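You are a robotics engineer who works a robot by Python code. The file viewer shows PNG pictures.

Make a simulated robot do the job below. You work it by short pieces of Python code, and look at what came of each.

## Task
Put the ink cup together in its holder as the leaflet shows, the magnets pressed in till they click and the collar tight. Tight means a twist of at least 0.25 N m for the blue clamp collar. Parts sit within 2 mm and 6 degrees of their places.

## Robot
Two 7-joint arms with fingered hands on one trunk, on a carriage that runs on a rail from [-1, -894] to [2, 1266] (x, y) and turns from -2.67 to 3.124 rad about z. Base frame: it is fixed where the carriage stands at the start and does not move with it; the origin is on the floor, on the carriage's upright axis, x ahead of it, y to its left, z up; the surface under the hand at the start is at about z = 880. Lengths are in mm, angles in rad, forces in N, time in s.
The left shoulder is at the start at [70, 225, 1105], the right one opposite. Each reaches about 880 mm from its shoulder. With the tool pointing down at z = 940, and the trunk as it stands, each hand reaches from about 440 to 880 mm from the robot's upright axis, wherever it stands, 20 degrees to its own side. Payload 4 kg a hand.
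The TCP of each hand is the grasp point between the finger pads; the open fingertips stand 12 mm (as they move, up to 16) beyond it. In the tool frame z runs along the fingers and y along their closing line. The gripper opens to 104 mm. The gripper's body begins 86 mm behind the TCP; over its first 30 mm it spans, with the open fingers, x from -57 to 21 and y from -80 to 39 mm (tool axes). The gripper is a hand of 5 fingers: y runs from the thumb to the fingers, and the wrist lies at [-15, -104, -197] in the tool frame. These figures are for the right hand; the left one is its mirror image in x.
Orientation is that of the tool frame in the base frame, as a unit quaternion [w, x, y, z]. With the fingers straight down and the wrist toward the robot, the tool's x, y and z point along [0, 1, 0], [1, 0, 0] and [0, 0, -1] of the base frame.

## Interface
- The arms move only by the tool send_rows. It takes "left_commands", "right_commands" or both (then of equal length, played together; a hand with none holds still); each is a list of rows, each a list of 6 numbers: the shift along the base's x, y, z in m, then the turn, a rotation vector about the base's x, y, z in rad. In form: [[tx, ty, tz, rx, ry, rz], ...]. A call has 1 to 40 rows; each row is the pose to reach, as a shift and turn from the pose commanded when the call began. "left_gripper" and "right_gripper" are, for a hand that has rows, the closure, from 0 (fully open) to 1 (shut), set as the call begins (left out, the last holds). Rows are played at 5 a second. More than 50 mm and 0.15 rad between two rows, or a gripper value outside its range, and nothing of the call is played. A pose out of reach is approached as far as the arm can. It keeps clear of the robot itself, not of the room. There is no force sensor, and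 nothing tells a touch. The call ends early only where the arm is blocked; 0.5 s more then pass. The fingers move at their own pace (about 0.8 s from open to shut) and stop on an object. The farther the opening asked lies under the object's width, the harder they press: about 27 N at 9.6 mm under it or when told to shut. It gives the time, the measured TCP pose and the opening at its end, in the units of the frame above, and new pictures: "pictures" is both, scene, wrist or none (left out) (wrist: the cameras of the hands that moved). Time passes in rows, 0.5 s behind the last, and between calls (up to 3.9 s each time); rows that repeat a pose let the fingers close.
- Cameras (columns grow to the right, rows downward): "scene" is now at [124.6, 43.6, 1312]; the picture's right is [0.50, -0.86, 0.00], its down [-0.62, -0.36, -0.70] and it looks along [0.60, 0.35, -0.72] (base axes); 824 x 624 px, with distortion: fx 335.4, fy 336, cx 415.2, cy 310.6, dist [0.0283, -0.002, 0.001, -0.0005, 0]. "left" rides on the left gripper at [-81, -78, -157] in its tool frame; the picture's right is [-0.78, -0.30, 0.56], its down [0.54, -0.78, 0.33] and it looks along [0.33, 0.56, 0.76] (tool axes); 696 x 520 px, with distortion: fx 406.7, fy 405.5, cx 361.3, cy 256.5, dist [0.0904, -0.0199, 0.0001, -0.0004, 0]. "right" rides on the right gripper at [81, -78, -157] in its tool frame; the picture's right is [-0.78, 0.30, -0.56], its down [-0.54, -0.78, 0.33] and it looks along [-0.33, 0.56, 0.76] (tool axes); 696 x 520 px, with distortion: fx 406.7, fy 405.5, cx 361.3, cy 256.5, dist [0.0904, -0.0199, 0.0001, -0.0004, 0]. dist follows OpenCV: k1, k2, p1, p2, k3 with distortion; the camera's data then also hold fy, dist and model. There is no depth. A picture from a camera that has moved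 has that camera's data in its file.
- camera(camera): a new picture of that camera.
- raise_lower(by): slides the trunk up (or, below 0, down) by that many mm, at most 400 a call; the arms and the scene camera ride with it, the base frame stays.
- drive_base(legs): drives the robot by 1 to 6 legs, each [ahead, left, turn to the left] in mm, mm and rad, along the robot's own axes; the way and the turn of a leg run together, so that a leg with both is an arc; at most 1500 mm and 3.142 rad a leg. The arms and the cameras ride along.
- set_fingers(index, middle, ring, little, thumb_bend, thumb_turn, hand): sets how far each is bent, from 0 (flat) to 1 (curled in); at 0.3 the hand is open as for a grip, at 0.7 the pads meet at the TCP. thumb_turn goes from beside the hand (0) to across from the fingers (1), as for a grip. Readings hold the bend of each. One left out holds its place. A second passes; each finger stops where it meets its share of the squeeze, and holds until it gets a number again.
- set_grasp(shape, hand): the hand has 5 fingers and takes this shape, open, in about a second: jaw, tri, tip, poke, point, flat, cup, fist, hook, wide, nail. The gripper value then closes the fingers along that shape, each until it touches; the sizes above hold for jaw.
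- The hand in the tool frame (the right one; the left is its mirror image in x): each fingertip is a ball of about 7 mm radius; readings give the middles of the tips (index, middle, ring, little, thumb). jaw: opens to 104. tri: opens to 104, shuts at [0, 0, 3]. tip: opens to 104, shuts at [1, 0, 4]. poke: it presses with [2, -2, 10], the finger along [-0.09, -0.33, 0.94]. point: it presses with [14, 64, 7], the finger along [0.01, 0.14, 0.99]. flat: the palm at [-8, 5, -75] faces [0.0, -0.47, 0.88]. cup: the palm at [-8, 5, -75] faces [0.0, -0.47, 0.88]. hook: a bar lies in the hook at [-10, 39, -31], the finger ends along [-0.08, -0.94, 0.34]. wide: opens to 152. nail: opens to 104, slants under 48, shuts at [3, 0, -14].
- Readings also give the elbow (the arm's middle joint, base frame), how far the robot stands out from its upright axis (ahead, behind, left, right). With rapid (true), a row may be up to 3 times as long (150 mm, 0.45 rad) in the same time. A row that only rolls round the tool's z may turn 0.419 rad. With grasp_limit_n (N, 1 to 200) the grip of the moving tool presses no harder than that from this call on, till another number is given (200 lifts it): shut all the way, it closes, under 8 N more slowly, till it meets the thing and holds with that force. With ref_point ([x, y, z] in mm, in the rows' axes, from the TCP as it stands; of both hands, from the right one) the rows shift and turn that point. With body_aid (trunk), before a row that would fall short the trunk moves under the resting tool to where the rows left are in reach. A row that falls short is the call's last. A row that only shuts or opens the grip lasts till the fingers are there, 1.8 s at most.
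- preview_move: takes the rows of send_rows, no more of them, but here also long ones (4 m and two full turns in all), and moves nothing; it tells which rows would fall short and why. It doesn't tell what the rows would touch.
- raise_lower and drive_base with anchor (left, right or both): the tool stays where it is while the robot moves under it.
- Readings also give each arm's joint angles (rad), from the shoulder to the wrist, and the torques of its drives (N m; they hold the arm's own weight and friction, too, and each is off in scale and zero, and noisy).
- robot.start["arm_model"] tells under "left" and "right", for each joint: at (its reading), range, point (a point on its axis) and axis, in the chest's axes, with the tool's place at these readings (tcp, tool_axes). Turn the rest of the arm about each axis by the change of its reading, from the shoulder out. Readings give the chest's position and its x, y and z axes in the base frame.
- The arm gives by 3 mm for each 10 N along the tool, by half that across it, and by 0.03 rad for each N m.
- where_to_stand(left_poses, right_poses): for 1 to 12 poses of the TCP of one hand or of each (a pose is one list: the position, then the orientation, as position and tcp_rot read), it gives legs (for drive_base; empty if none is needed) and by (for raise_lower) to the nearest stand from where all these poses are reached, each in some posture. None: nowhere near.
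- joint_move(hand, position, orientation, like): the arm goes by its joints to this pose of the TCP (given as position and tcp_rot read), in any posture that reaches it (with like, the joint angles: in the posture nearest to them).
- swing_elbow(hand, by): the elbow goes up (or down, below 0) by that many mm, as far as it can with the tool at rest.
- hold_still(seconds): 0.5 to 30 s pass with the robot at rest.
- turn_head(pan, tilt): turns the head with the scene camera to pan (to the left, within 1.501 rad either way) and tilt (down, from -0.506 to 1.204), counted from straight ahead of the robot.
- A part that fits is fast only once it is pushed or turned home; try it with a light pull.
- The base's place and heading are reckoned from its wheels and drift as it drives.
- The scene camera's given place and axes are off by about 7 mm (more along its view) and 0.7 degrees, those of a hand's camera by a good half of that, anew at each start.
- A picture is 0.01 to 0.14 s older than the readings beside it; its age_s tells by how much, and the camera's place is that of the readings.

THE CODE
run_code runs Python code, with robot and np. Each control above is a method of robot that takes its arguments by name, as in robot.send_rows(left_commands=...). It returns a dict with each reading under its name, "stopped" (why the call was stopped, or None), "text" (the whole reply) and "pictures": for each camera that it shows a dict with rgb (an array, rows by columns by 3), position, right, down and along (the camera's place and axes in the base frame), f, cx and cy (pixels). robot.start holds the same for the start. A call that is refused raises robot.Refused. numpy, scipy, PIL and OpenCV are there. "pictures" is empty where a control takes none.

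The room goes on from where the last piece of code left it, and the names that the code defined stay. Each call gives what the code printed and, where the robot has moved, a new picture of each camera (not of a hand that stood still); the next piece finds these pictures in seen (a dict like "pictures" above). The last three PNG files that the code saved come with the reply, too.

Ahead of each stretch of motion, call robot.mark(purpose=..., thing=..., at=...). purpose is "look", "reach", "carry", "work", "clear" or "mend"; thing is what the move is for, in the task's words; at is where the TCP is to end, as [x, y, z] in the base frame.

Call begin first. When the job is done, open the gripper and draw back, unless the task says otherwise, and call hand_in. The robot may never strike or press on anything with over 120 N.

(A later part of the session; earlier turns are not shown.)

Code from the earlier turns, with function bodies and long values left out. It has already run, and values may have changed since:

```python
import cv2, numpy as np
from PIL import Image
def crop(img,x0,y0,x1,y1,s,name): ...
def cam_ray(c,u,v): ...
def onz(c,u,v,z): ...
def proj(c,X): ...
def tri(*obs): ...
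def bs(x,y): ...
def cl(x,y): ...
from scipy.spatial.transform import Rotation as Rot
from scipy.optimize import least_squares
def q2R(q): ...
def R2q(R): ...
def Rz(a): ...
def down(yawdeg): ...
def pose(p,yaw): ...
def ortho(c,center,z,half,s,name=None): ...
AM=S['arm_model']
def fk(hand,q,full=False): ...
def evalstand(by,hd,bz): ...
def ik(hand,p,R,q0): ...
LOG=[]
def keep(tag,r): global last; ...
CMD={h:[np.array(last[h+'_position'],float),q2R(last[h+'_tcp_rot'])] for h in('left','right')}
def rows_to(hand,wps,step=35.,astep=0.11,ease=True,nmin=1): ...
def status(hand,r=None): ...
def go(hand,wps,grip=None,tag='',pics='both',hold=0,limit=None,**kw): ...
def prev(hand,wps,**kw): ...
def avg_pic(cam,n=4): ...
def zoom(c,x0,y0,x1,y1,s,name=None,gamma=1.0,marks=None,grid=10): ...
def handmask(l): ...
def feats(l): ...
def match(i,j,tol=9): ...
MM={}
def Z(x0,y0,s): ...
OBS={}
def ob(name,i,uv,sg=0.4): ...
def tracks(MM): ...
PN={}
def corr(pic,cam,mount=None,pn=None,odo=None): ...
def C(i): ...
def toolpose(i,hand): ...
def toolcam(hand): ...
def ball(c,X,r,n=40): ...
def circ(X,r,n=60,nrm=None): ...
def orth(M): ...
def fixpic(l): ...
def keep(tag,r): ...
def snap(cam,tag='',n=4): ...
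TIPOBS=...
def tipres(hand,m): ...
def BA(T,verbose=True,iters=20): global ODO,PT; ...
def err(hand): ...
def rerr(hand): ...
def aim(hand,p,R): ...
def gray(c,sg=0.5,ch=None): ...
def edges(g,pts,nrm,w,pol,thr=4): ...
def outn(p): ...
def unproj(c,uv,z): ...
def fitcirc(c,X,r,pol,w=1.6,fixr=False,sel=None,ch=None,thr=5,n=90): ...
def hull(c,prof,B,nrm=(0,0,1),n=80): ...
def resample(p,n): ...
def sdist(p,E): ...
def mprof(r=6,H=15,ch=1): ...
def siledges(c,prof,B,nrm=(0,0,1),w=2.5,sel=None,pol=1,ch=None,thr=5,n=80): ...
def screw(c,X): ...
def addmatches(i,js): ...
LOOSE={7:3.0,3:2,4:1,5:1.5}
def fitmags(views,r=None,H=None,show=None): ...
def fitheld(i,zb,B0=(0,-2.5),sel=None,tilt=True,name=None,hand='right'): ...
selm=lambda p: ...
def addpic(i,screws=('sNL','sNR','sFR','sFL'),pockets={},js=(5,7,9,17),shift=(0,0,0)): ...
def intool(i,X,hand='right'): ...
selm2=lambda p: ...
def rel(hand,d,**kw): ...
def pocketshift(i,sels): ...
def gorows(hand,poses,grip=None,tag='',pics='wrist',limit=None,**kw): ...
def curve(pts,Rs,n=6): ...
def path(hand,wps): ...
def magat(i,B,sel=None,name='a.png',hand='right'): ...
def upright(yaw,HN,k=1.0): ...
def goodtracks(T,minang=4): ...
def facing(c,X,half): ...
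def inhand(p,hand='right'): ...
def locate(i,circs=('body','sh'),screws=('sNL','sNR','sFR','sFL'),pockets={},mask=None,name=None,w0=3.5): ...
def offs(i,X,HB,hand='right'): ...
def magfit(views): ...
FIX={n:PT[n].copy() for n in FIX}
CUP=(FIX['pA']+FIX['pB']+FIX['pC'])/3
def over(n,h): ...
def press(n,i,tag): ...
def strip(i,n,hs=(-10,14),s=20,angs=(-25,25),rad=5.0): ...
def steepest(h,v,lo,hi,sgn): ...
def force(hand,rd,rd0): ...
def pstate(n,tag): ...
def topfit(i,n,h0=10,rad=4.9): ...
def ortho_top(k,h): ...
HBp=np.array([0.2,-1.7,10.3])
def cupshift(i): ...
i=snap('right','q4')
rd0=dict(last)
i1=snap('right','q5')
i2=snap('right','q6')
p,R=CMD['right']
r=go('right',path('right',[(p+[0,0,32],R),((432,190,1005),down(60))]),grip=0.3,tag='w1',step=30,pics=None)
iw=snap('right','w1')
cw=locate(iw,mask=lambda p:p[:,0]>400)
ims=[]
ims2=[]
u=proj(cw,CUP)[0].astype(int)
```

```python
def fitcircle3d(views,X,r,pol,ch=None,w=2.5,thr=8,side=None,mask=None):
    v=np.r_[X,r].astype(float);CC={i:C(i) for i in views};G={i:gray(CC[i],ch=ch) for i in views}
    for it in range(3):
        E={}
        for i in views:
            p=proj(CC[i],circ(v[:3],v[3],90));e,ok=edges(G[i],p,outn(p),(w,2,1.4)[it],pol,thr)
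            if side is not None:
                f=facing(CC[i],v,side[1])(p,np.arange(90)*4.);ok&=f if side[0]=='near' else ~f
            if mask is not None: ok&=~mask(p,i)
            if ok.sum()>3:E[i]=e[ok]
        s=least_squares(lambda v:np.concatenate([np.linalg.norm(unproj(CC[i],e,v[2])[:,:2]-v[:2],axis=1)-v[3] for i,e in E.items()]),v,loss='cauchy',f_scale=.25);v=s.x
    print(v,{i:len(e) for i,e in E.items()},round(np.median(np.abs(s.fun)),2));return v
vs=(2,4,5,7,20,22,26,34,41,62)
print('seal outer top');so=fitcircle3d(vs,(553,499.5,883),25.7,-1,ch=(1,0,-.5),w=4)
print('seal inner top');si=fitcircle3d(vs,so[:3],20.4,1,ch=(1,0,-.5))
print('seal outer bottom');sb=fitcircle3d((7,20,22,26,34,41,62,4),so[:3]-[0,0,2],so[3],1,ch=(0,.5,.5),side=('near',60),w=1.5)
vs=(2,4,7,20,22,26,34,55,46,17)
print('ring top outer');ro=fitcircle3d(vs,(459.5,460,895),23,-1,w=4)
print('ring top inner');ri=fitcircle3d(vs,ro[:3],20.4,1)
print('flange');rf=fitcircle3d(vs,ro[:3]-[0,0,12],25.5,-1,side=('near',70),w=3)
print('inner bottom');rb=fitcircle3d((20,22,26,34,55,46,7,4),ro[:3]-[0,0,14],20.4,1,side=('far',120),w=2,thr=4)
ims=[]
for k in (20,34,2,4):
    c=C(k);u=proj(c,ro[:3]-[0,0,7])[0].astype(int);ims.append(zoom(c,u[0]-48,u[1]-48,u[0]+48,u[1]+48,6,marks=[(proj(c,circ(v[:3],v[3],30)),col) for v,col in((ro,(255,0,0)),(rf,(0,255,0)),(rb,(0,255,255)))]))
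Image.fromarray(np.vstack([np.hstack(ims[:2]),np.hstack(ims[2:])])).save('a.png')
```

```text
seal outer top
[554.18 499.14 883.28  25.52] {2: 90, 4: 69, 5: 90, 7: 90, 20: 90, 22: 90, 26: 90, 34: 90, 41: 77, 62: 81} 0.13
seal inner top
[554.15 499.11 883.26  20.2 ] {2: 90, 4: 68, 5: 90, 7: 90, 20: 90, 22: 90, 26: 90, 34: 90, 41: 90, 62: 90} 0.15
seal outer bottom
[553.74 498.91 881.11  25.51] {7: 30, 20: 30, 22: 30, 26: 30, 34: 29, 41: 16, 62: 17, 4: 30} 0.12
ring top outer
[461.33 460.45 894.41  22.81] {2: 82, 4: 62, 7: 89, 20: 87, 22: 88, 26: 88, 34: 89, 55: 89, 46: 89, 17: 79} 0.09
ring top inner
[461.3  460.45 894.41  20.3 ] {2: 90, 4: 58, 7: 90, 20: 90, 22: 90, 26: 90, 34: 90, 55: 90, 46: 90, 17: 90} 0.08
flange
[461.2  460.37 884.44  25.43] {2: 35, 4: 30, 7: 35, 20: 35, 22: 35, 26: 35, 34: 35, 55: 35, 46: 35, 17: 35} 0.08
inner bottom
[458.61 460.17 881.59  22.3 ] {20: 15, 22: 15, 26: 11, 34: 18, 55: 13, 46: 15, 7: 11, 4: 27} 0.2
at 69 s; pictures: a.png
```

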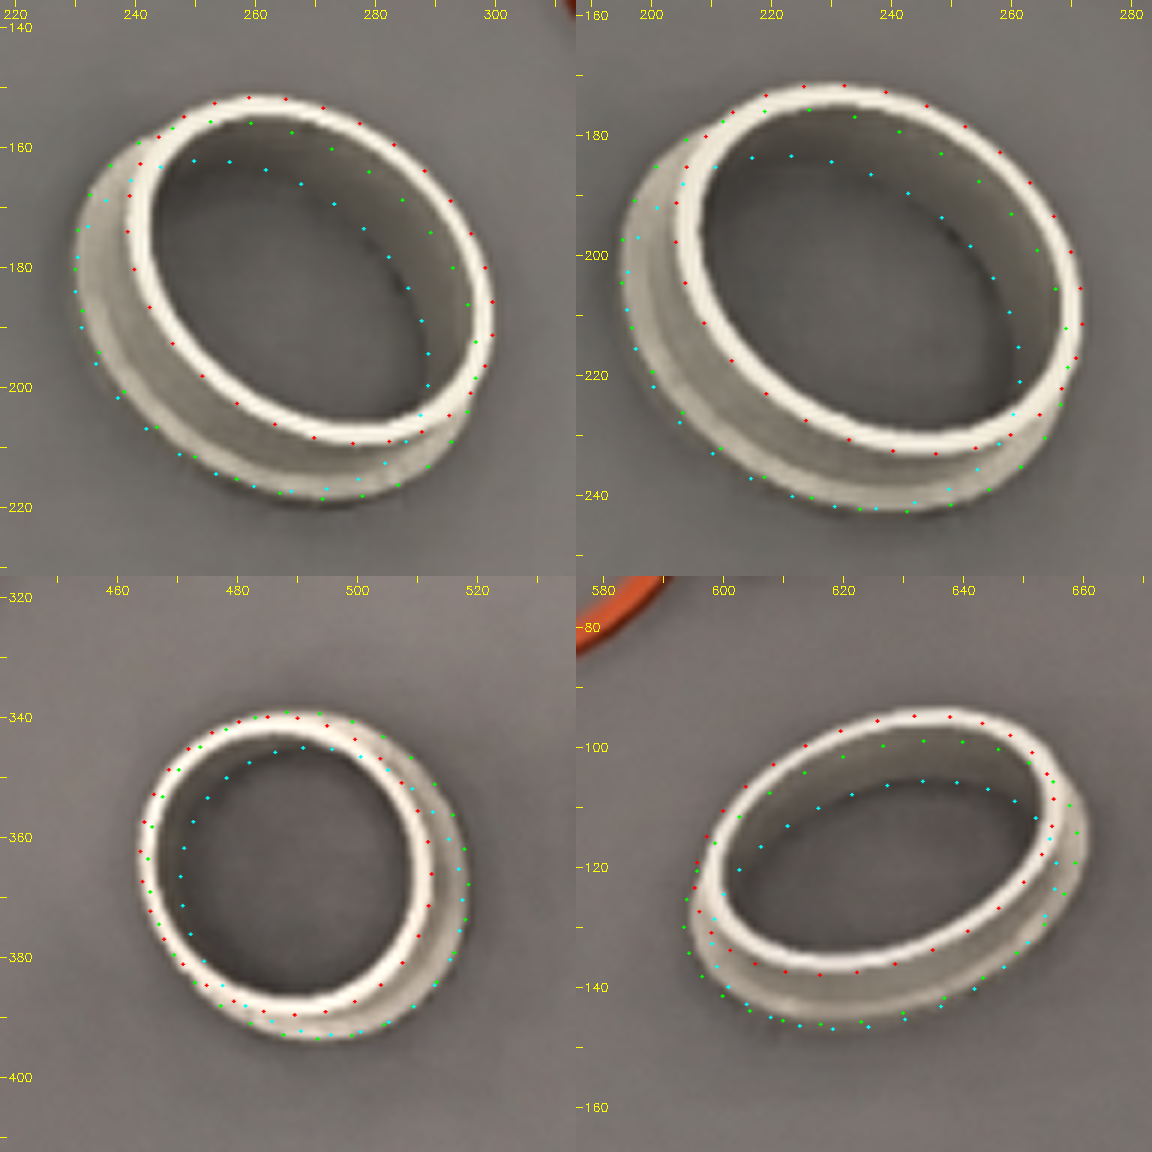

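```python
SEAL=np.array([554.15,499.1,883.27]);RING=np.array([461.3,460.45,894.4]);ZT=880.7
CMD['left']=[np.array(last['left_position']),q2R(last['left_tcp_rot'])]
w1=[((440,520,1040),down(6))];w2=[((554,499,925),down(0))]
t=robot.preview_move(left_commands=rows_to('left',w1+w2+[((554,499,880),down(0)),((554,499,990),down(0)),((414,355,990),down(0)),((414,355,945),down(0))],step=45))['text'];print(t)
if t.startswith('every'):
    robot.mark(purpose='reach',thing='red seal',at=[554,499,890])
    r=keep('nail',robot.set_grasp(shape='nail',hand='left'));print(r['left_fingertips'],r['left_bend'])
    r=go('left',w1,grip=0.54,tag='s1',pics=None,hold=1);print(r['left_fingertips'],r['left_bend'],r['left_elbow'])
    i=snap('left','s1');print(i);j=snap('scene','s1');print(j)
    zoom(C(i),300,230,440,430,6,'a.png',gamma=.7,marks=[(ball(toolcam('left'),np.array(r['left_fingertips'][k]),7),(255,255,0)) for k in(0,4)])
    u=proj(C(j),r['left_position'])[0].astype(int);zoom(C(j),u[0]-60,u[1]-60,u[0]+60,u[1]+40,8,'b.png',gamma=.7)
```

```text
every row is in reach
left fingertips at the last pose, as now bent (base frame): [[472.0, 349.0, 941.0], [473.0, 366.0, 940.0], [474.0, 383.0, 944.0], [471.0, 398.0, 963.0], [355.0, 355.0, 942.0]]
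[[0.5, 58.5, 1.8], [9.4, -3.8, -42.7], [24.8, -7.8, -51.0], [36.6, -8.3, -54.2], [-0.2, -58.9, 2.1]] [0.31, 0.9, 0.93, 0.92, 0.33, 0.97]
left t 72.9 pos [ 438.8  519.7 1039. ] err [-1.2 -0.3 -1. ] roterr(deg) [ 0.25 -0.07  0.16] w 47.8 stopped None
[[-0.9, 31.4, -13.9], [8.8, -4.0, -47.1], [24.6, -6.4, -54.8], [37.5, -7.8, -60.5], [-1.3, -31.3, -14.6]] [0.6, 0.93, 0.95, 0.96, 0.38, 1.0] [16.5, 519.5, 1286.7]
63
64
at 73 s; pictures: scene, left, a.png, b.png
```

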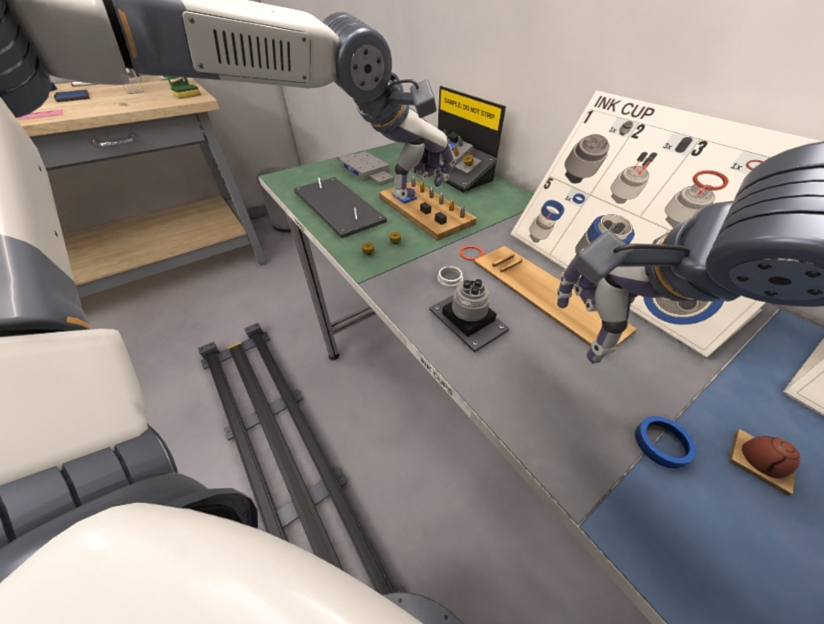

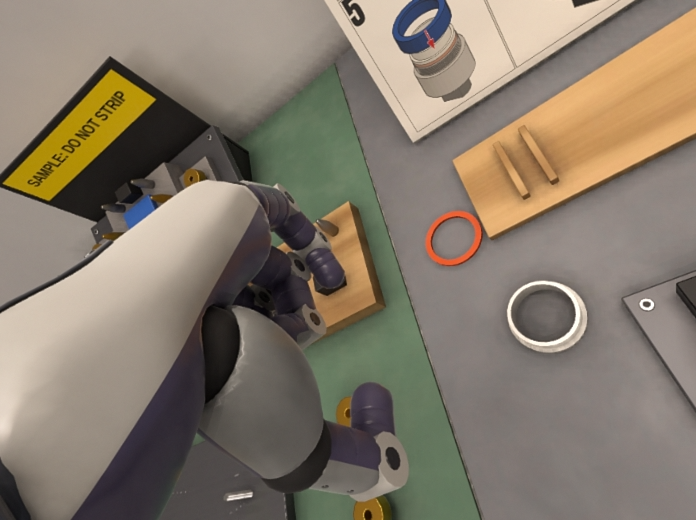

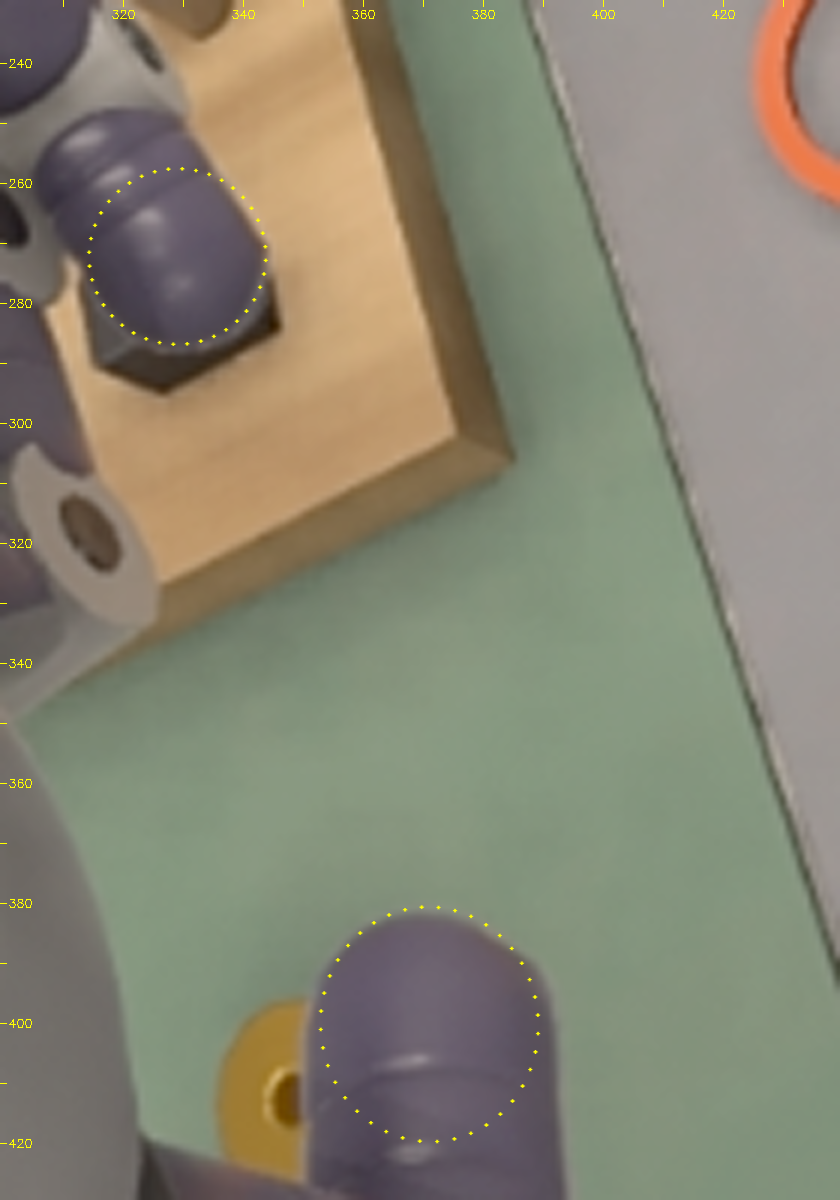

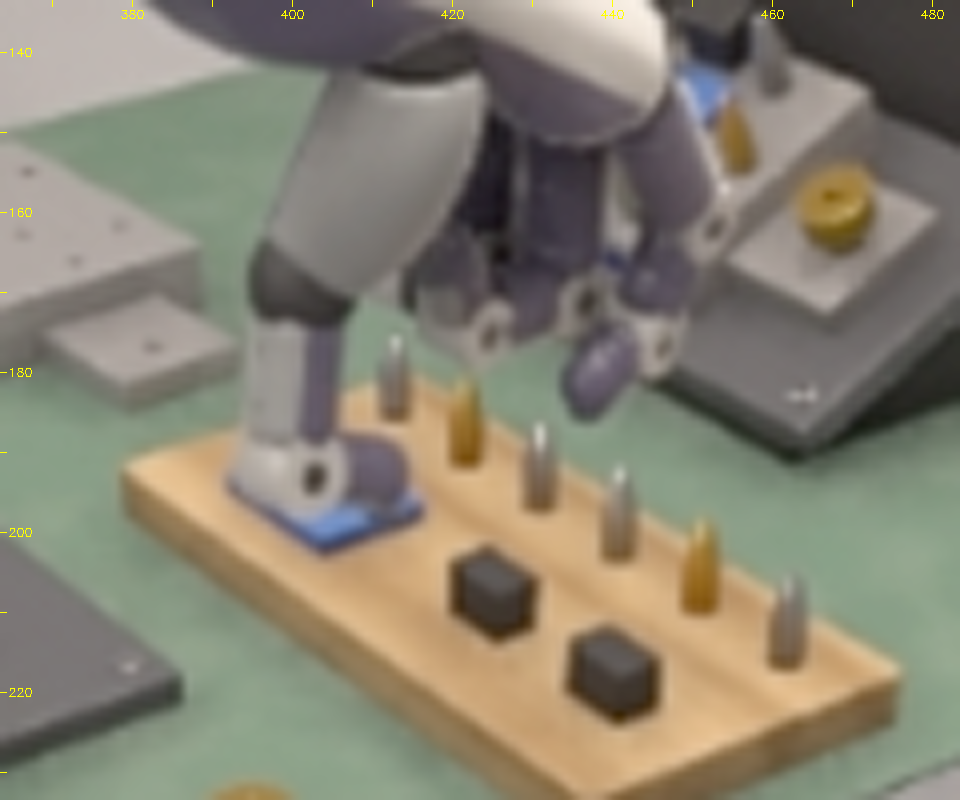

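```python
tl=toolcam('left')
for nm,uv,x in(('thumb joint',(393,457),-11),('index joint',(323.5,238),-9)):
    o,d=cam_ray(tl,*uv);print(nm,o+d*(x-o[0])/d[0])
EL=np.array([-1.2,-0.3,-1.0])
r=go('left',path('left',[(SEAL*[1,1,0]+[-8,2,950]-EL,down(0)),(SEAL*[1,1,0]+[0,1,892]-EL,down(0))]),tag='s2',step=28,pics=None,hold=1);print(r['left_fingertips'],r['left_gripper_width'])
i=snap('left','s2');print(i);c=C(i)
zoom(c,290,240,450,450,6,'a.png',gamma=.7,marks=[(ball(tl,np.array(r['left_fingertips'][k]),7),(255,255,0)) for k in(0,4)]+[(proj(c,circ(SEAL,25.5)),(0,255,0))])
```

```text
thumb joint [-11.   -54.81 -29.91]
index joint [ -9.    42.72 -23.22]
left t 75.5 pos [554.2 499.5 891.8] err [-1.15 -0.9  -1.2 ] roterr(deg) [-0.16  0.    0.  ] w 47.8 stopped None
[[-0.9, 31.4, -13.9], [8.8, -4.0, -47.1], [24.6, -6.4, -54.8], [37.5, -7.8, -60.5], [-1.3, -31.3, -14.6]] 47.8
65
at 75 s; pictures: scene, left, a.png
```

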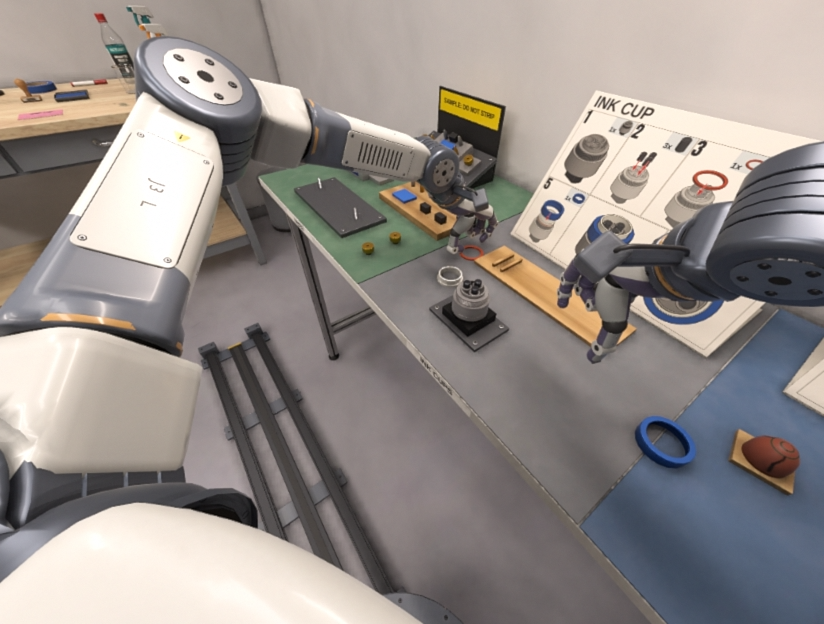

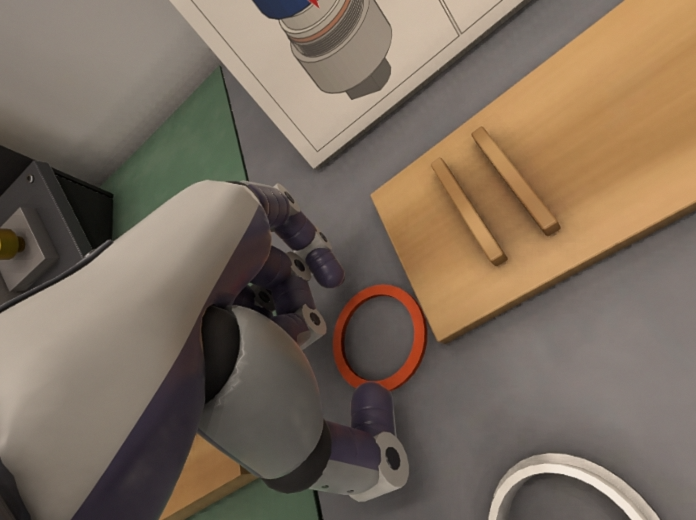

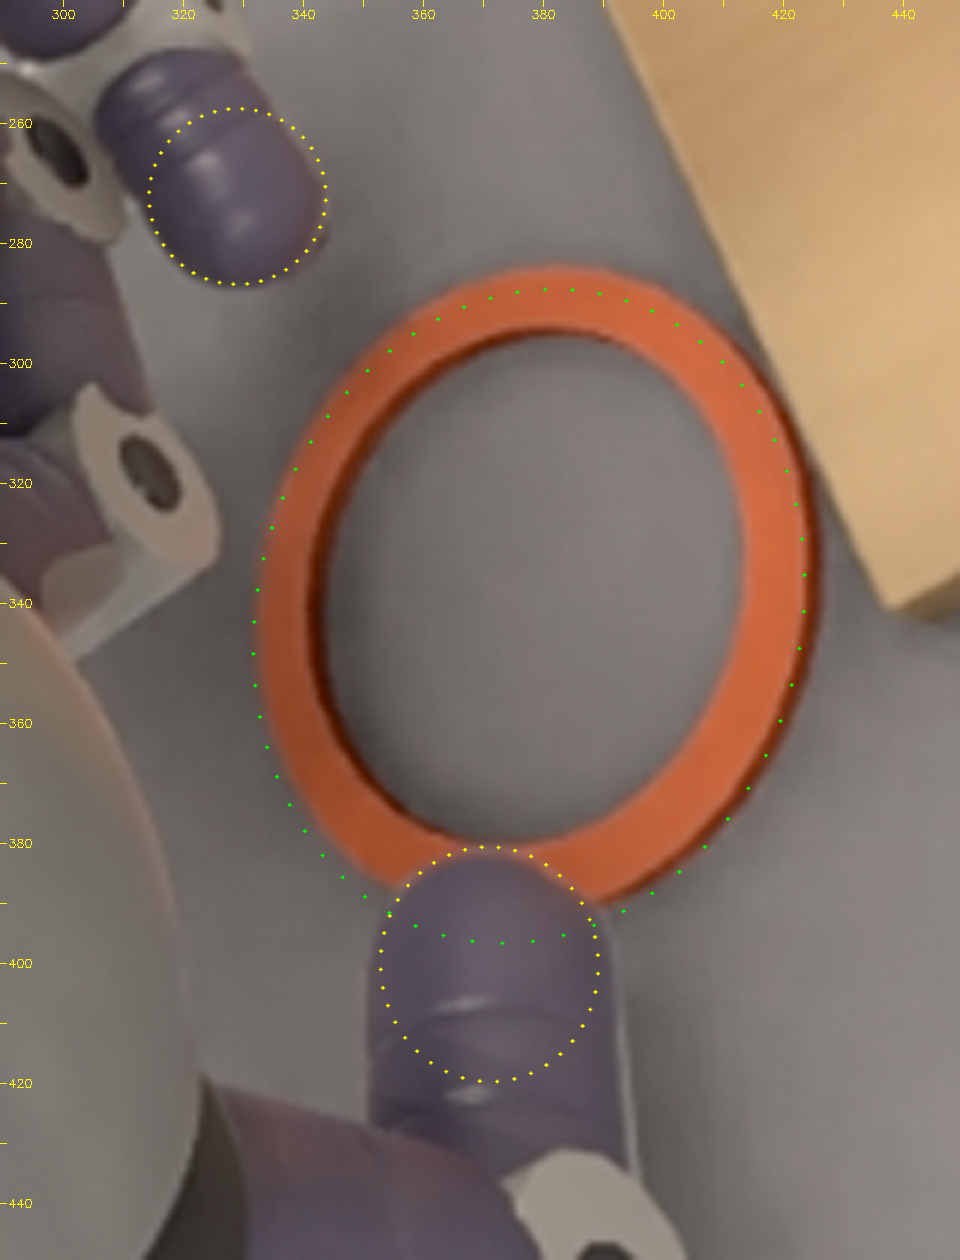

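```python
RB=(1,0,-.5)
def sealobs(i,w=2.5,sel=None,X0=None):
    c=C(i);X,r,e,q=fitcirc(c,SEAL if X0 is None else X0,25.5,-1,w=w,ch=RB,thr=8,sel=sel,fixr=sel is not None);X2,r2,e2,q2=fitcirc(c,X,20.2,1,w=2,ch=RB,thr=8,sel=sel,fixr=sel is not None)
    return (X+X2)/2,r,r2,q,q2
def ringobs(i,w=3):
    c=C(i);X,r,e,q=fitcirc(c,RING,22.8,-1,w=w,thr=8);X2,r2,e2,q2=fitcirc(c,X,20.3,1,w=2,thr=8);return (X+X2)/2,r,r2,q,q2
for i in (2,4,5,7,20,22,26,34,41,63,65):
    o=sealobs(i,w=5 if i>62 else 2.5,sel=(lambda p,a:p[:,1]<375) if i==65 else None);ob('seal',i,proj(C(i),o[0])[0],.35)
    if i>62: print(i,o)
for i in (2,4,7,20,22,26,34,63):
    o=ringobs(i);ob('ring',i,proj(C(i),o[0])[0],.3)
    if i>62: print(i,o)
LOOSE[63]=LOOSE[65]=2.5
addpic(63,screws=('sFL',),js=(2,4,5,7,20,34,41));addpic(65,screws=(),js=(2,63,5,7,20,34))
ft=np.array(LOG[65]['rd']['left_fingertips']);TIPOBS['left']=[(ft[0],(330.3,274.0),2.2),(ft[4],(371.5,401.5),2.5)]
TR=goodtracks(tracks(MM));BA({**TR,**OBS},verbose=False,iters=15)
for i in (2,4,63,65):print(i,PN[i][:3],np.degrees(PN[i][3:]))
print(intool(65,PT['seal'],'left'))
```

```text
63 (array([554.69, 498.73, 883.27]), np.float64(25.529150384799152), np.float64(20.344773358795173), 0.08402015037343347, 0.08238718034529136)
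65 (array([555.7 , 498.11, 883.27]), np.float64(25.50254562624838), np.float64(20.396864538744794), 0.04246347069052625, 0.02388971357628833)
63 (array([461.58, 460.12, 894.4 ]), np.float64(22.90717075075002), np.float64(20.323846178742876), 0.06725707946720405, 0.05955272346582419)
sFL [ 0.51 -0.58]
scene [ 9.42  1.46 -2.49] [0.46 0.18 0.01] +- [1.35 1.23 1.18] [0.12 0.13 0.1 ]
left [-0.71 -1.11  2.6 ] [0.32 0.21 0.5 ] +- [0.63 0.6  1.04] [0.1  0.1  0.08]
right [-0.27  1.53 -0.11] [ 0.07 -0.13 -0.08] +- [0.57 0.57 0.98] [0.09 0.08 0.08]
sNL [384.48 405.1  890.57] +- [0.64 0.53 1.03] 
sNR [384.37 305.01 890.75] +- [0.6  0.49 1.01] 
sFR [444.45 304.94 890.58] +- [0.61 0.48 1.  ] 
sFL [444.5  405.13 890.36] +- [0.67 0.52 1.06] 
pB [409.34 364.23 956.56] +- [0.62 0.49 0.99] 
pA [424.93 355.13 956.59] +- [0.63 0.48 1.  ] 
pC [409.31 346.09 956.58] +- [0.62 0.49 1.01] 
bNL [537.32 469.93 886.06] +- [1.32 1.03 2.3 ] 
bFL [626.34 470.65 886.15] +- [1.94 1.18 2.63] 
m1 [418.85 204.74 897.  ] +- [0.84 0.57 1.67] 
m2 [394.14 170.77 897.52] +- [0.77 0.62 1.63] 
seal [555.31 498.89 883.09] +- [0.81 0.62 1.1 ] 
ring [462.1  460.25 894.44] +- [0.72 0.55 1.08] 
2 [-0.    0.08 -0.01] [-0.    0.01  0.01]
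4 [ 0.11 -0.07  0.  ] [ 0.01 -0.   -0.07]
63 [-0.06 -0.29 -0.07] [-0.01  0.01  0.04]
65 [-0.7   0.57 -0.12] [-0.02  0.02  0.08]
[-1.16  1.8   8.6 ]
at 75 s; pictures: none, as the robot has not moved
```

```python
FIX={n:PT[n].copy() for n in FIX};CUP=(FIX['pA']+FIX['pB']+FIX['pC'])/3;SEAL=PT['seal'].copy();RING=PT['ring'].copy()
tl=toolcam('left');Rn=q2R(last['left_tcp_rot']);d=Rn@(intool(65,SEAL,'left')-[-1.5,0,-4.5]);print(d);p,R=CMD['left']
r=gorows('left',[(p+d*[.7,.7,.35],R),(p+d*[1,1,.75],R),(p+d,R)],tag='s3',pics=None);rd0=dict(last);print(r['left_joint torques'])
i=snap('left','s3');c=C(i);o=sealobs(i,w=4,sel=lambda p,a:(p[:,1]<365)&~((p[:,0]<350)&(p[:,1]<292)));print(i,o,intool(i,o[0],'left'))
zoom(c,285,235,425,430,6,'a.png',gamma=.7,marks=[(proj(c,circ(o[0],25.5)),(0,255,0))])
ir=snap('right','s3');u=proj(C(ir),SEAL)[0].astype(int);zoom(C(ir),u[0]-55,max(0,u[1]-60),u[0]+55,u[1]+35,9,'b.png',gamma=.7)
```

```text
[  1.8    0.31 -13.1 ]
left t 75.7 pos [554.1 499.6 891.8] err [-3.05 -1.11 11.9 ] roterr(deg) [-0.16  0.    0.  ] w 47.8 stopped None
clock: 75.7
left_position: [554.1, 499.6, 891.8]
left_tcp_rot: [0.001, 0.707, 0.707, -0.001]
left_gripper_width: 47.8
left_shape: nail
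left_bend: [0.6, 0.93, 0.95, 0.96, 0.38, 1.0]
left_fingertips: [[-0.9, 31.4, -13.9], [8.8, -4.0, -47.1], [24.6, -6.4, -54.8], [37.5, -7.8, -60.5], [-1.3, -31.3, -14.6]]
left_joint angles: [-1.169, 2.553, 0.777, 1.278, 2.059, -0.525, 0.052]
left_joint torques: [20.37, 0.71, 6.49, -3.91, -0.13, 0.77, 0.03]
left_elbow: [151.8, 506.2, 1204.7]
left hand out of reach, approached as far as the arm can: row 1 (row 1: joint 1, 2 at its end (1 is at the shoulder); short by 6.0 mm and 0.0 rad)
right_position: [430.4, 191.7, 1004.1]
right_tcp_rot: [0.0, 0.259, 0.966, 0.001]
right_gripper_width: 69.3
right_shape: tip
right_bend: [0.42, 0.93, 0.95, 0.96, 0.45, 0.99]
right_fingertips: [[-0.6, 42.6, 4.2], [-8.9, -4.7, -47.0], [-24.6, -7.3, -55.5], [-35.9, -9.5, -62.5], [-0.6, -43.8, 2.9]]
right_joint angles: [1.838, 0.571, -1.546, 2.073, -1.813, 1.21, -2.171]
right_joint torques: [13.41, -0.29, 7.15, -0.81, -0.7, -0.37, 0.11]
right_elbow: [484.3, -211.6, 1184.5]
left joints allow a turn about the tool's z of: [0.0, 0.0]
trunk travel left (down, up): [-600.0, 340.0]
robot x, y, heading: [-1.3, 2.2, 0.42]
stands out: [774.0, 569.0, 1409.0, 1069.0]
chest position: [0.3, 0.5, 1105.1]
chest axes: [[0.9141, 0.4056, 0.0], [-0.4056, 0.9141, 0.0], [0.0, 0.0, 1.0]]
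head pan, tilt: [0.529, 0.799]
[20.37, 0.71, 6.49, -3.91, -0.13, 0.77, 0.03]
66 (array([556.1 , 498.38, 883.09]), np.float64(25.503302166106074), np.float64(20.403224635874146), 0.051189035673326444, 0.024664332852598392) [-1.2   1.99  8.72]
at 76 s; pictures: scene, a.png, b.png
```

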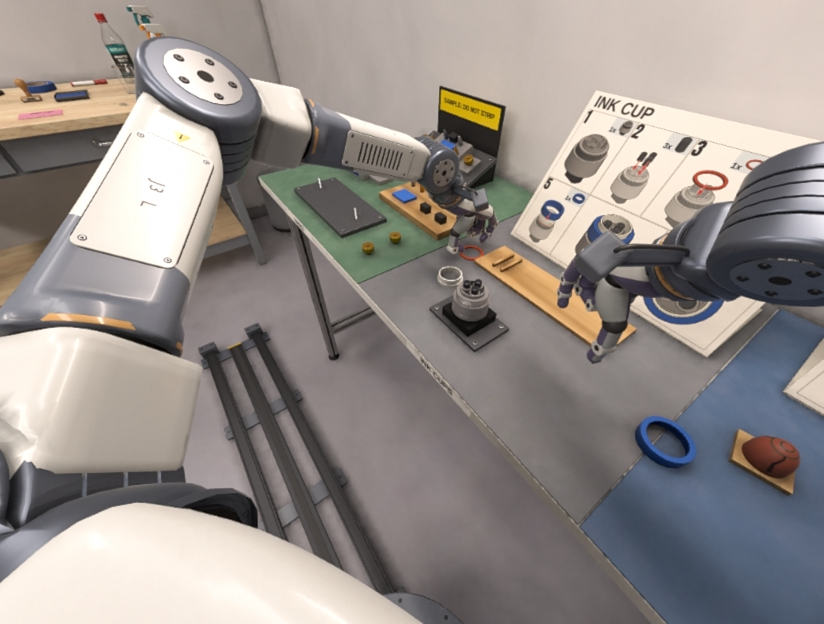

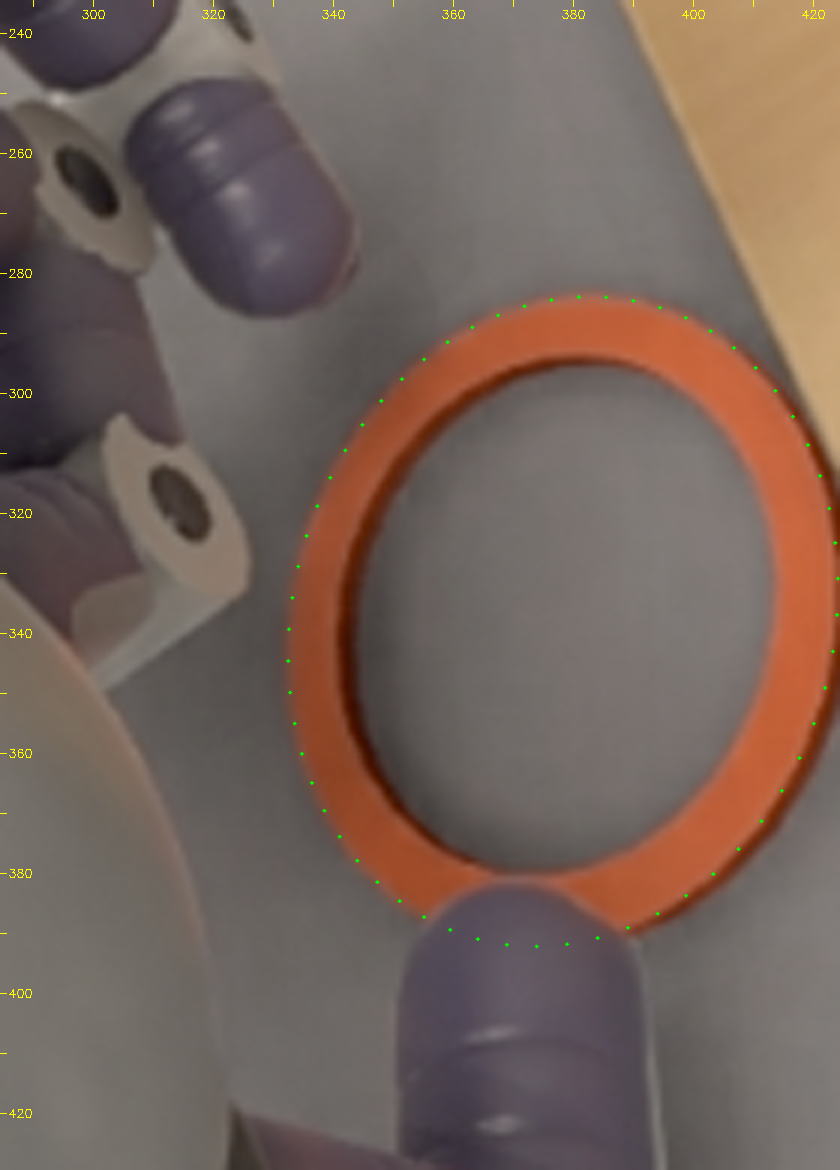

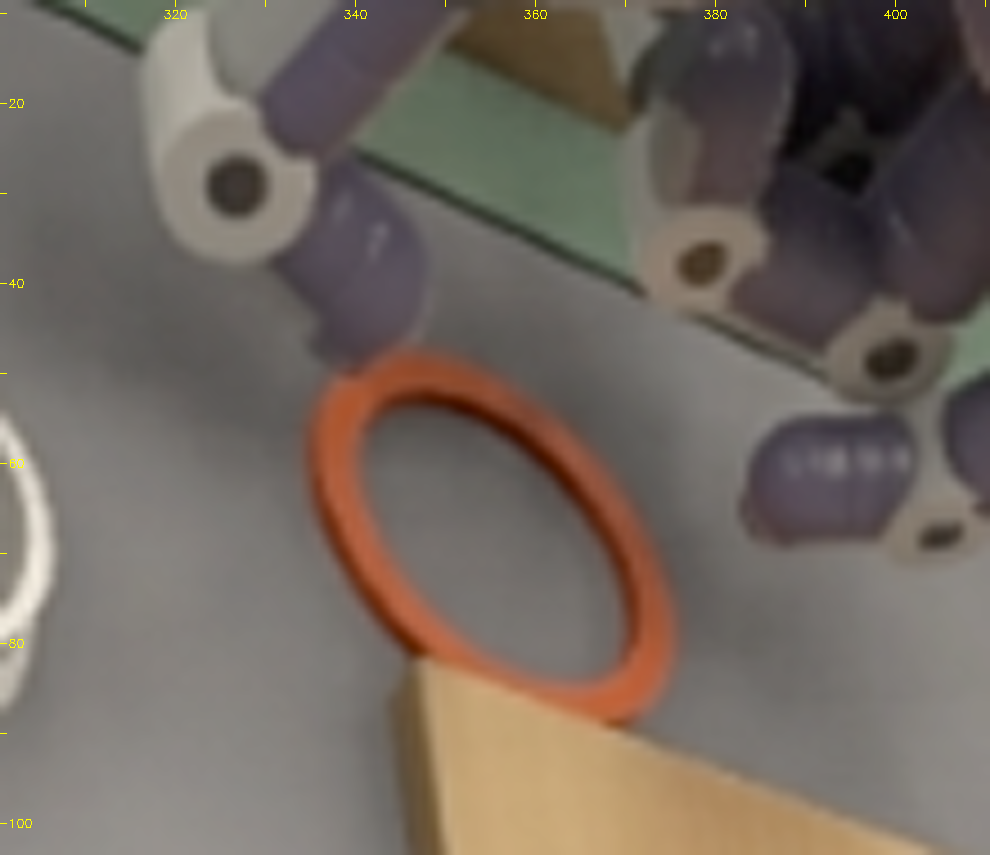

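```python
CMD['left']=[p.copy(),R]
def chk(hand,q,pts,dz,hd=.4176):
    Rc=Rz(hd);out=[]
    for pp,yaw in pts:
        q,e=ik(hand,Rc.T@(np.array(pp)-[0,0,1105+dz]),Rc.T@down(yaw),np.array(q));rg=np.array(AM[hand]['range']);mg=np.minimum(q-rg[:,0],rg[:,1]-q)
        out.append(f"e{e:.0f} m{mg.min():.2f}j{mg.argmin()} elz{fk(hand,q,True)[2][3][2]+1105+dz:.0f}")
    print(hand,dz,out)
for dz in (0,-40,-80,-120):
    chk('left',last['left_joint angles'],[((556,499,874),0),((556,499,874),15),((462,460,890),0),((414,355,990),0),((414,355,945),0)],dz)
    chk('right',last['right_joint angles'],[((466,50,890),55),((414,355,950),90),((414,355,950),40),((414,355,950),-10)],dz)
print(robot.preview_move(left_commands=[[0.002,0,-0.009,0,0,0],[0.002,0,-0.02,0,0,0]])['text'])
```

```text
left 0 ['e17 m0.02j0 elz1214', 'e17 m0.02j0 elz1214', 'e0 m0.19j1 elz1237', 'e0 m0.25j1 elz1267', 'e0 m0.22j1 elz1260']
right 0 ['e0 m0.18j3 elz1114', 'e0 m0.12j6 elz1151', 'e0 m0.41j1 elz1155', 'e0 m0.10j1 elz1218']
left -40 ['e3 m0.02j0 elz1175', 'e3 m0.02j1 elz1176', 'e0 m0.21j1 elz1207', 'e0 m0.26j1 elz1231', 'e0 m0.25j1 elz1225']
right -40 ['e0 m0.18j3 elz1091', 'e0 m0.09j6 elz1115', 'e0 m0.41j1 elz1144', 'e0 m0.09j1 elz1207']
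left -80 ['e0 m0.02j1 elz1148', 'e0 m0.02j1 elz1148', 'e0 m0.23j1 elz1174', 'e0 m0.27j1 elz1196', 'e0 m0.26j1 elz1190']
right -80 ['e0 m0.20j3 elz1066', 'e0 m0.07j6 elz1081', 'e0 m0.40j1 elz1132', 'e0 m0.09j1 elz1193']
left -120 ['e0 m0.02j1 elz1120', 'e0 m0.02j1 elz1122', 'e0 m0.25j1 elz1141', 'e0 m0.26j1 elz1161', 'e0 m0.27j1 elz1154']
right -120 ['e0 m0.23j3 elz1040', 'e0 m0.05j6 elz1050', 'e0 m0.40j1 elz1119', 'e0 m0.08j1 elz1175']
left hand would fall short: row 1, 2 (row 1: joint 1, 2 at its end (1 is at the shoulder); short by 8.0 mm and 0.0 rad; another posture of the arm reaches the last pose; with body_aid the robot looks for a place from which the rows are in reach)
left fingertips at the last pose, as now bent (base frame): [[587.0, 499.0, 887.0], [552.0, 509.0, 920.0], [549.0, 525.0, 928.0], [548.0, 537.0, 934.0], [524.0, 499.0, 887.0]]
at 76 s; pictures: scene
```

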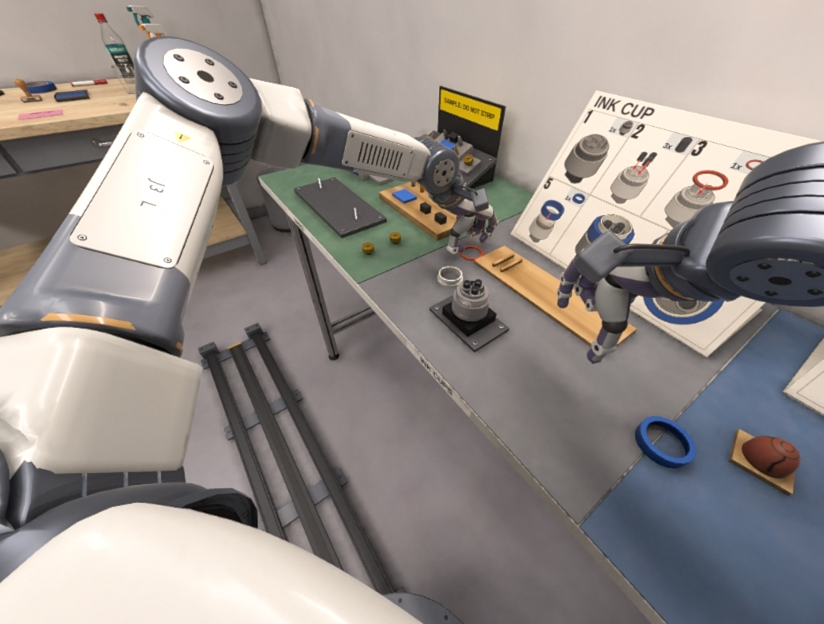

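```python
for hd,dz in ((.33,0),(.28,0),(.22,0),(.33,-40),(.28,-40)):
    print('heading',hd)
    chk('left',last['left_joint angles'],[((556,499,872),0),((462,460,890),0),((414,355,990),0),((414,355,945),0)],dz,hd)
    chk('right',last['right_joint angles'],[((431,191,1004),60),((466,50,890),55),((414,355,950),90),((414,355,950),80),((414,355,950),40),((414,355,950),20),((414,355,950),5)],dz,hd)
```

```text
heading 0.33
left 0 ['e0 m0.05j0 elz1214', 'e0 m0.29j0 elz1238', 'e0 m0.38j3 elz1254', 'e0 m0.35j1 elz1251']
right 0 ['e0 m0.52j3 elz1185', 'e0 m0.24j3 elz1115', 'e0 m0.04j6 elz1139', 'e0 m0.33j6 elz1173', 'e0 m0.30j1 elz1154', 'e0 m0.19j1 elz1164', 'e0 m0.10j1 elz1191']
heading 0.28
left 0 ['e0 m0.10j0 elz1218', 'e0 m0.36j0 elz1236', 'e0 m0.34j3 elz1242', 'e0 m0.31j3 elz1242']
right 0 ['e0 m0.56j3 elz1185', 'e0 m0.28j3 elz1115', 'e4 m0.02j6 elz1139', 'e0 m0.28j6 elz1165', 'e0 m0.24j1 elz1152', 'e0 m0.13j1 elz1158', 'e0 m0.04j1 elz1184']
heading 0.22
left 0 ['e0 m0.17j0 elz1223', 'e0 m0.46j0 elz1229', 'e0 m0.30j3 elz1251', 'e0 m0.27j3 elz1237']
right 0 ['e0 m0.61j3 elz1185', 'e0 m0.33j3 elz1115', 'e11 m0.02j6 elz1141', 'e0 m0.22j6 elz1157', 'e0 m0.16j1 elz1151', 'e0 m0.06j1 elz1152', 'e11 m0.02j1 elz1147']
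heading 0.33
left -40 ['e0 m0.11j0 elz1188', 'e0 m0.34j1 elz1204', 'e0 m0.39j1 elz1215', 'e0 m0.37j3 elz1212']
right -40 ['e0 m0.56j3 elz1164', 'e0 m0.25j3 elz1091', 'e0 m0.02j6 elz1109', 'e0 m0.29j6 elz1142', 'e0 m0.30j1 elz1148', 'e0 m0.19j1 elz1158', 'e0 m0.10j1 elz1183']
heading 0.28
left -40 ['e0 m0.16j0 elz1191', 'e0 m0.42j1 elz1199', 'e0 m0.38j3 elz1202', 'e0 m0.34j3 elz1200']
right -40 ['e0 m0.60j3 elz1164', 'e0 m0.29j3 elz1092', 'e6 m0.02j6 elz1109', 'e0 m0.25j6 elz1137', 'e0 m0.24j1 elz1148', 'e0 m0.13j1 elz1152', 'e0 m0.04j1 elz1176']
at 76 s; pictures: none, as the robot has not moved
```

```python
robot.mark(purpose='mend',thing='red seal',at=[555,499,891])
r=keep('turn2',robot.drive_base(legs=[[0,0,-0.12]],anchor='both'));print(r['text'])
i=snap('left','s4');c=C(i);o=sealobs(i,w=6,sel=lambda p,a:(p[:,1]<365)&~((p[:,0]<350)&(p[:,1]<292)));print(i,o,intool(i,o[0],'left'))
zoom(c,285,235,435,430,5,'a.png',gamma=.7,marks=[(proj(c,circ(o[0],25.5)),(0,255,0))])
print(robot.preview_move(left_commands=[[0.002,0,-0.009,0,0,0],[0.004,0,-0.024,0,0,0]])['text'])
```

```text
clock: 77.4
left_position: [554.2, 499.3, 892.3]
left_tcp_rot: [0.003, 0.708, 0.706, 0.0]
left_gripper_width: 47.8
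left_shape: nail
left_bend: [0.6, 0.93, 0.95, 0.96, 0.38, 1.0]
left_fingertips: [[-0.9, 31.4, -13.9], [8.8, -4.0, -47.1], [24.6, -6.4, -54.8], [37.5, -7.8, -60.5], [-1.3, -31.3, -14.6]]
left_joint angles: [-1.042, 2.393, 0.623, 1.414, 2.011, -0.471, 0.117]
left_joint torques: [18.34, 2.79, 6.22, -3.64, -0.21, 0.91, 0.09]
left_elbow: [156.5, 517.8, 1220.6]
right_position: [430.6, 191.7, 1004.2]
right_tcp_rot: [-0.001, 0.261, 0.965, -0.001]
right_gripper_width: 69.3
right_shape: tip
right_bend: [0.42, 0.93, 0.95, 0.96, 0.45, 0.99]
right_fingertips: [[-0.6, 42.6, 4.2], [-8.9, -4.7, -47.0], [-24.6, -7.3, -55.5], [-35.9, -9.5, -62.5], [-0.6, -43.8, 2.9]]
right_joint angles: [1.822, 0.417, -1.534, 1.97, -1.799, 1.18, -2.232]
right_joint torques: [13.94, 0.61, 7.23, -0.49, -0.72, -0.49, 0.19]
right_elbow: [463.3, -215.1, 1185.4]
trunk travel left (down, up): [-600.0, 340.0]
robot x, y, heading: [-1.6, 1.9, 0.296]
stands out: [742.0, 448.0, 1457.0, 1102.0]
chest position: [0.4, 0.4, 1105.1]
chest axes: [[0.9562, 0.2928, -0.0001], [-0.2928, 0.9562, 0.0001], [0.0001, -0.0001, 1.0]]
head pan, tilt: [0.529, 0.799]
69 (array([556.09, 498.45, 883.09]), np.float64(25.502737585831426), np.float64(20.396708108578245), 0.048606932334577024, 0.0490815421961841) [-0.82  1.85  9.23]
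every row is in reach
left fingertips at the last pose, as now bent (base frame): [[589.0, 499.0, 883.0], [554.0, 509.0, 916.0], [551.0, 525.0, 924.0], [550.0, 537.0, 930.0], [526.0, 499.0, 883.0]]
at 77 s; pictures: scene, a.png
```

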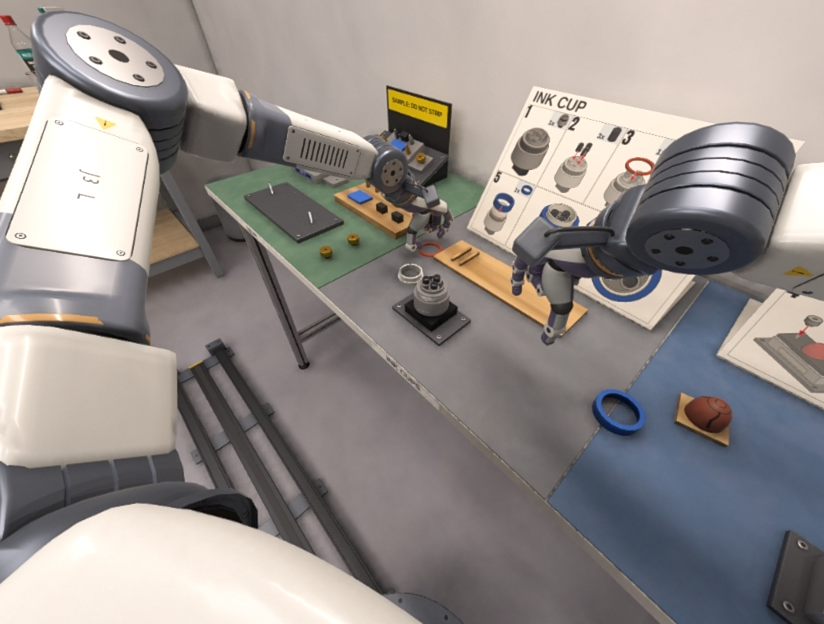

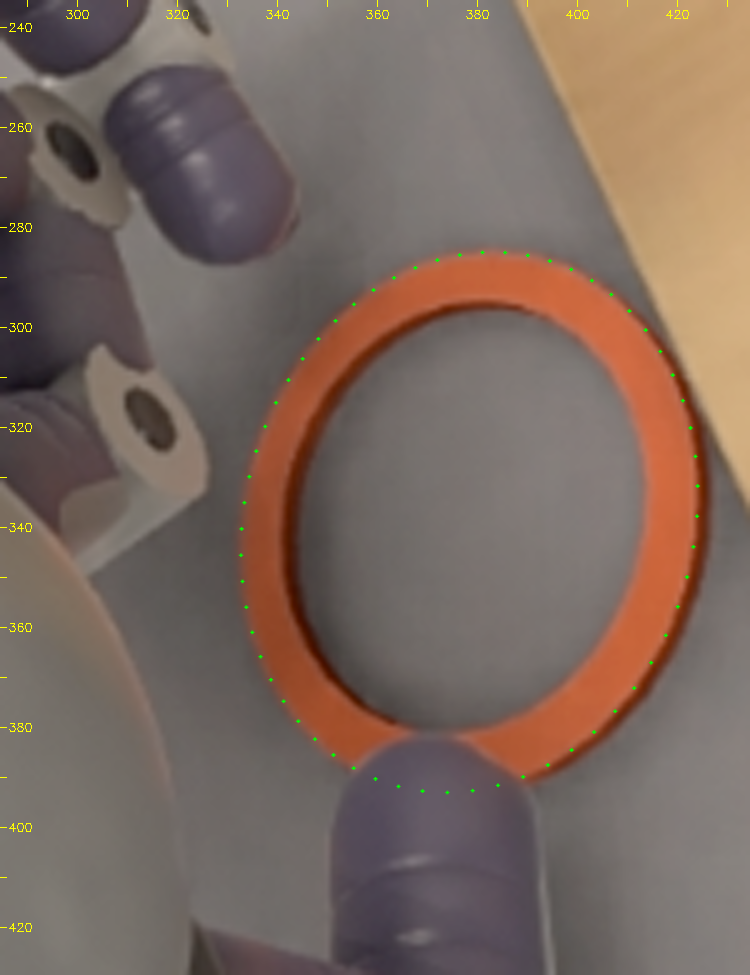

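```python
HD=0.2972
def force(hand,rd,rd0):
    q=np.array(rd[hand+'_joint angles']);p0,R0_=fk(hand,q);J=[]
    for k in range(7):
        q2=q.copy();q2[k]+=1e-4;p,R=fk(hand,q2);J.append((p-p0)/1e-1)
    J=np.array(J);dt=np.array(rd[hand+'_joint torques'])-np.array(rd0[hand+'_joint torques']);w=np.array([1,1,1,1,3,3,3.])
    return Rz(HD)@np.linalg.lstsq(J*w[:,None],dt*w,rcond=None)[0]
for h in('left','right'): CMD[h]=[np.array(last[h+'_position']),q2R(last[h+'_tcp_rot'])]
print([(k,l['tag'],l['cam']) for k,l in enumerate(LOG)][-5:])
PN[67]=PN[62].copy();c=C(67)
for nm,uv in(('thumb nail',(339.5,50)),('thumb ball',(341.5,39.5)),('index nail',(384,68)),('index ball',(390,61.5))):
    o_,d_=cam_ray(c,*uv);X=o_+d_*((SEAL[1]-0.1)-o_[1])/d_[1];print(nm,intool(65,X,'left'))
robot.mark(purpose='reach',thing='red seal',at=[556,499,876])
Rn=q2R(last['left_tcp_rot']);d=Rn@(intool(69,o[0],'left')-[-1.3,0,-3.5]);print(d);p,R=CMD['left'];R=Rot.from_rotvec(.8*Rot.from_matrix(down(0)@R.T).as_rotvec()).as_matrix()@R
r=gorows('left',[(p+d*[.7,.7,.35],R),(p+d*[1,1,.75],R),(p+d,R)],tag='s5',pics=None);rd0=dict(last);print(r['left_joint torques'])
i=snap('left','s5');c=C(i);o=sealobs(i,w=4,X0=o[0],sel=lambda p,a:(p[:,1]<365)&~((p[:,0]<352)&(p[:,1]<295)));print(i,o,intool(i,o[0],'left'))
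zoom(c,285,235,425,430,6,'a.png',gamma=.7,marks=[(proj(c,circ(o[0],25.5)),(0,255,0))])
ir=snap('right','s5');u=proj(C(ir),SEAL)[0].astype(int);zoom(C(ir),u[0]-55,max(0,u[1]-60),u[0]+55,u[1]+35,9,'b.png',gamma=.7)
```

```text
[(65, 's2', 'left'), (66, 's3', 'left'), (67, 's3', 'right'), (68, 'turn2', 'scene'), (69, 's4', 'left')]
thumb nail [ -1.23 -27.97  -5.06]
thumb ball [ -1.26 -32.64 -16.75]
index nail [-1.36 28.44 -6.45]
index ball [ -1.39  28.95 -16.6 ]
[  1.9    0.42 -12.72]
left t 78.5 pos [555.6 498.6 879.7] err [-0.5  -1.12  0.12] roterr(deg) [-0.19 -0.19 -0.13] w 47.8 stopped None
[17.89, 2.14, 6.64, -3.81, -0.07, 0.78, -0.02]
70 (array([556.09, 497.84, 883.09]), np.float64(25.503799318158183), np.float64(20.428821028467137), 0.05279057944728116, 0.04492455935942097) [-0.77  0.51 -3.38]
at 78 s; pictures: scene, left, a.png, b.png
```

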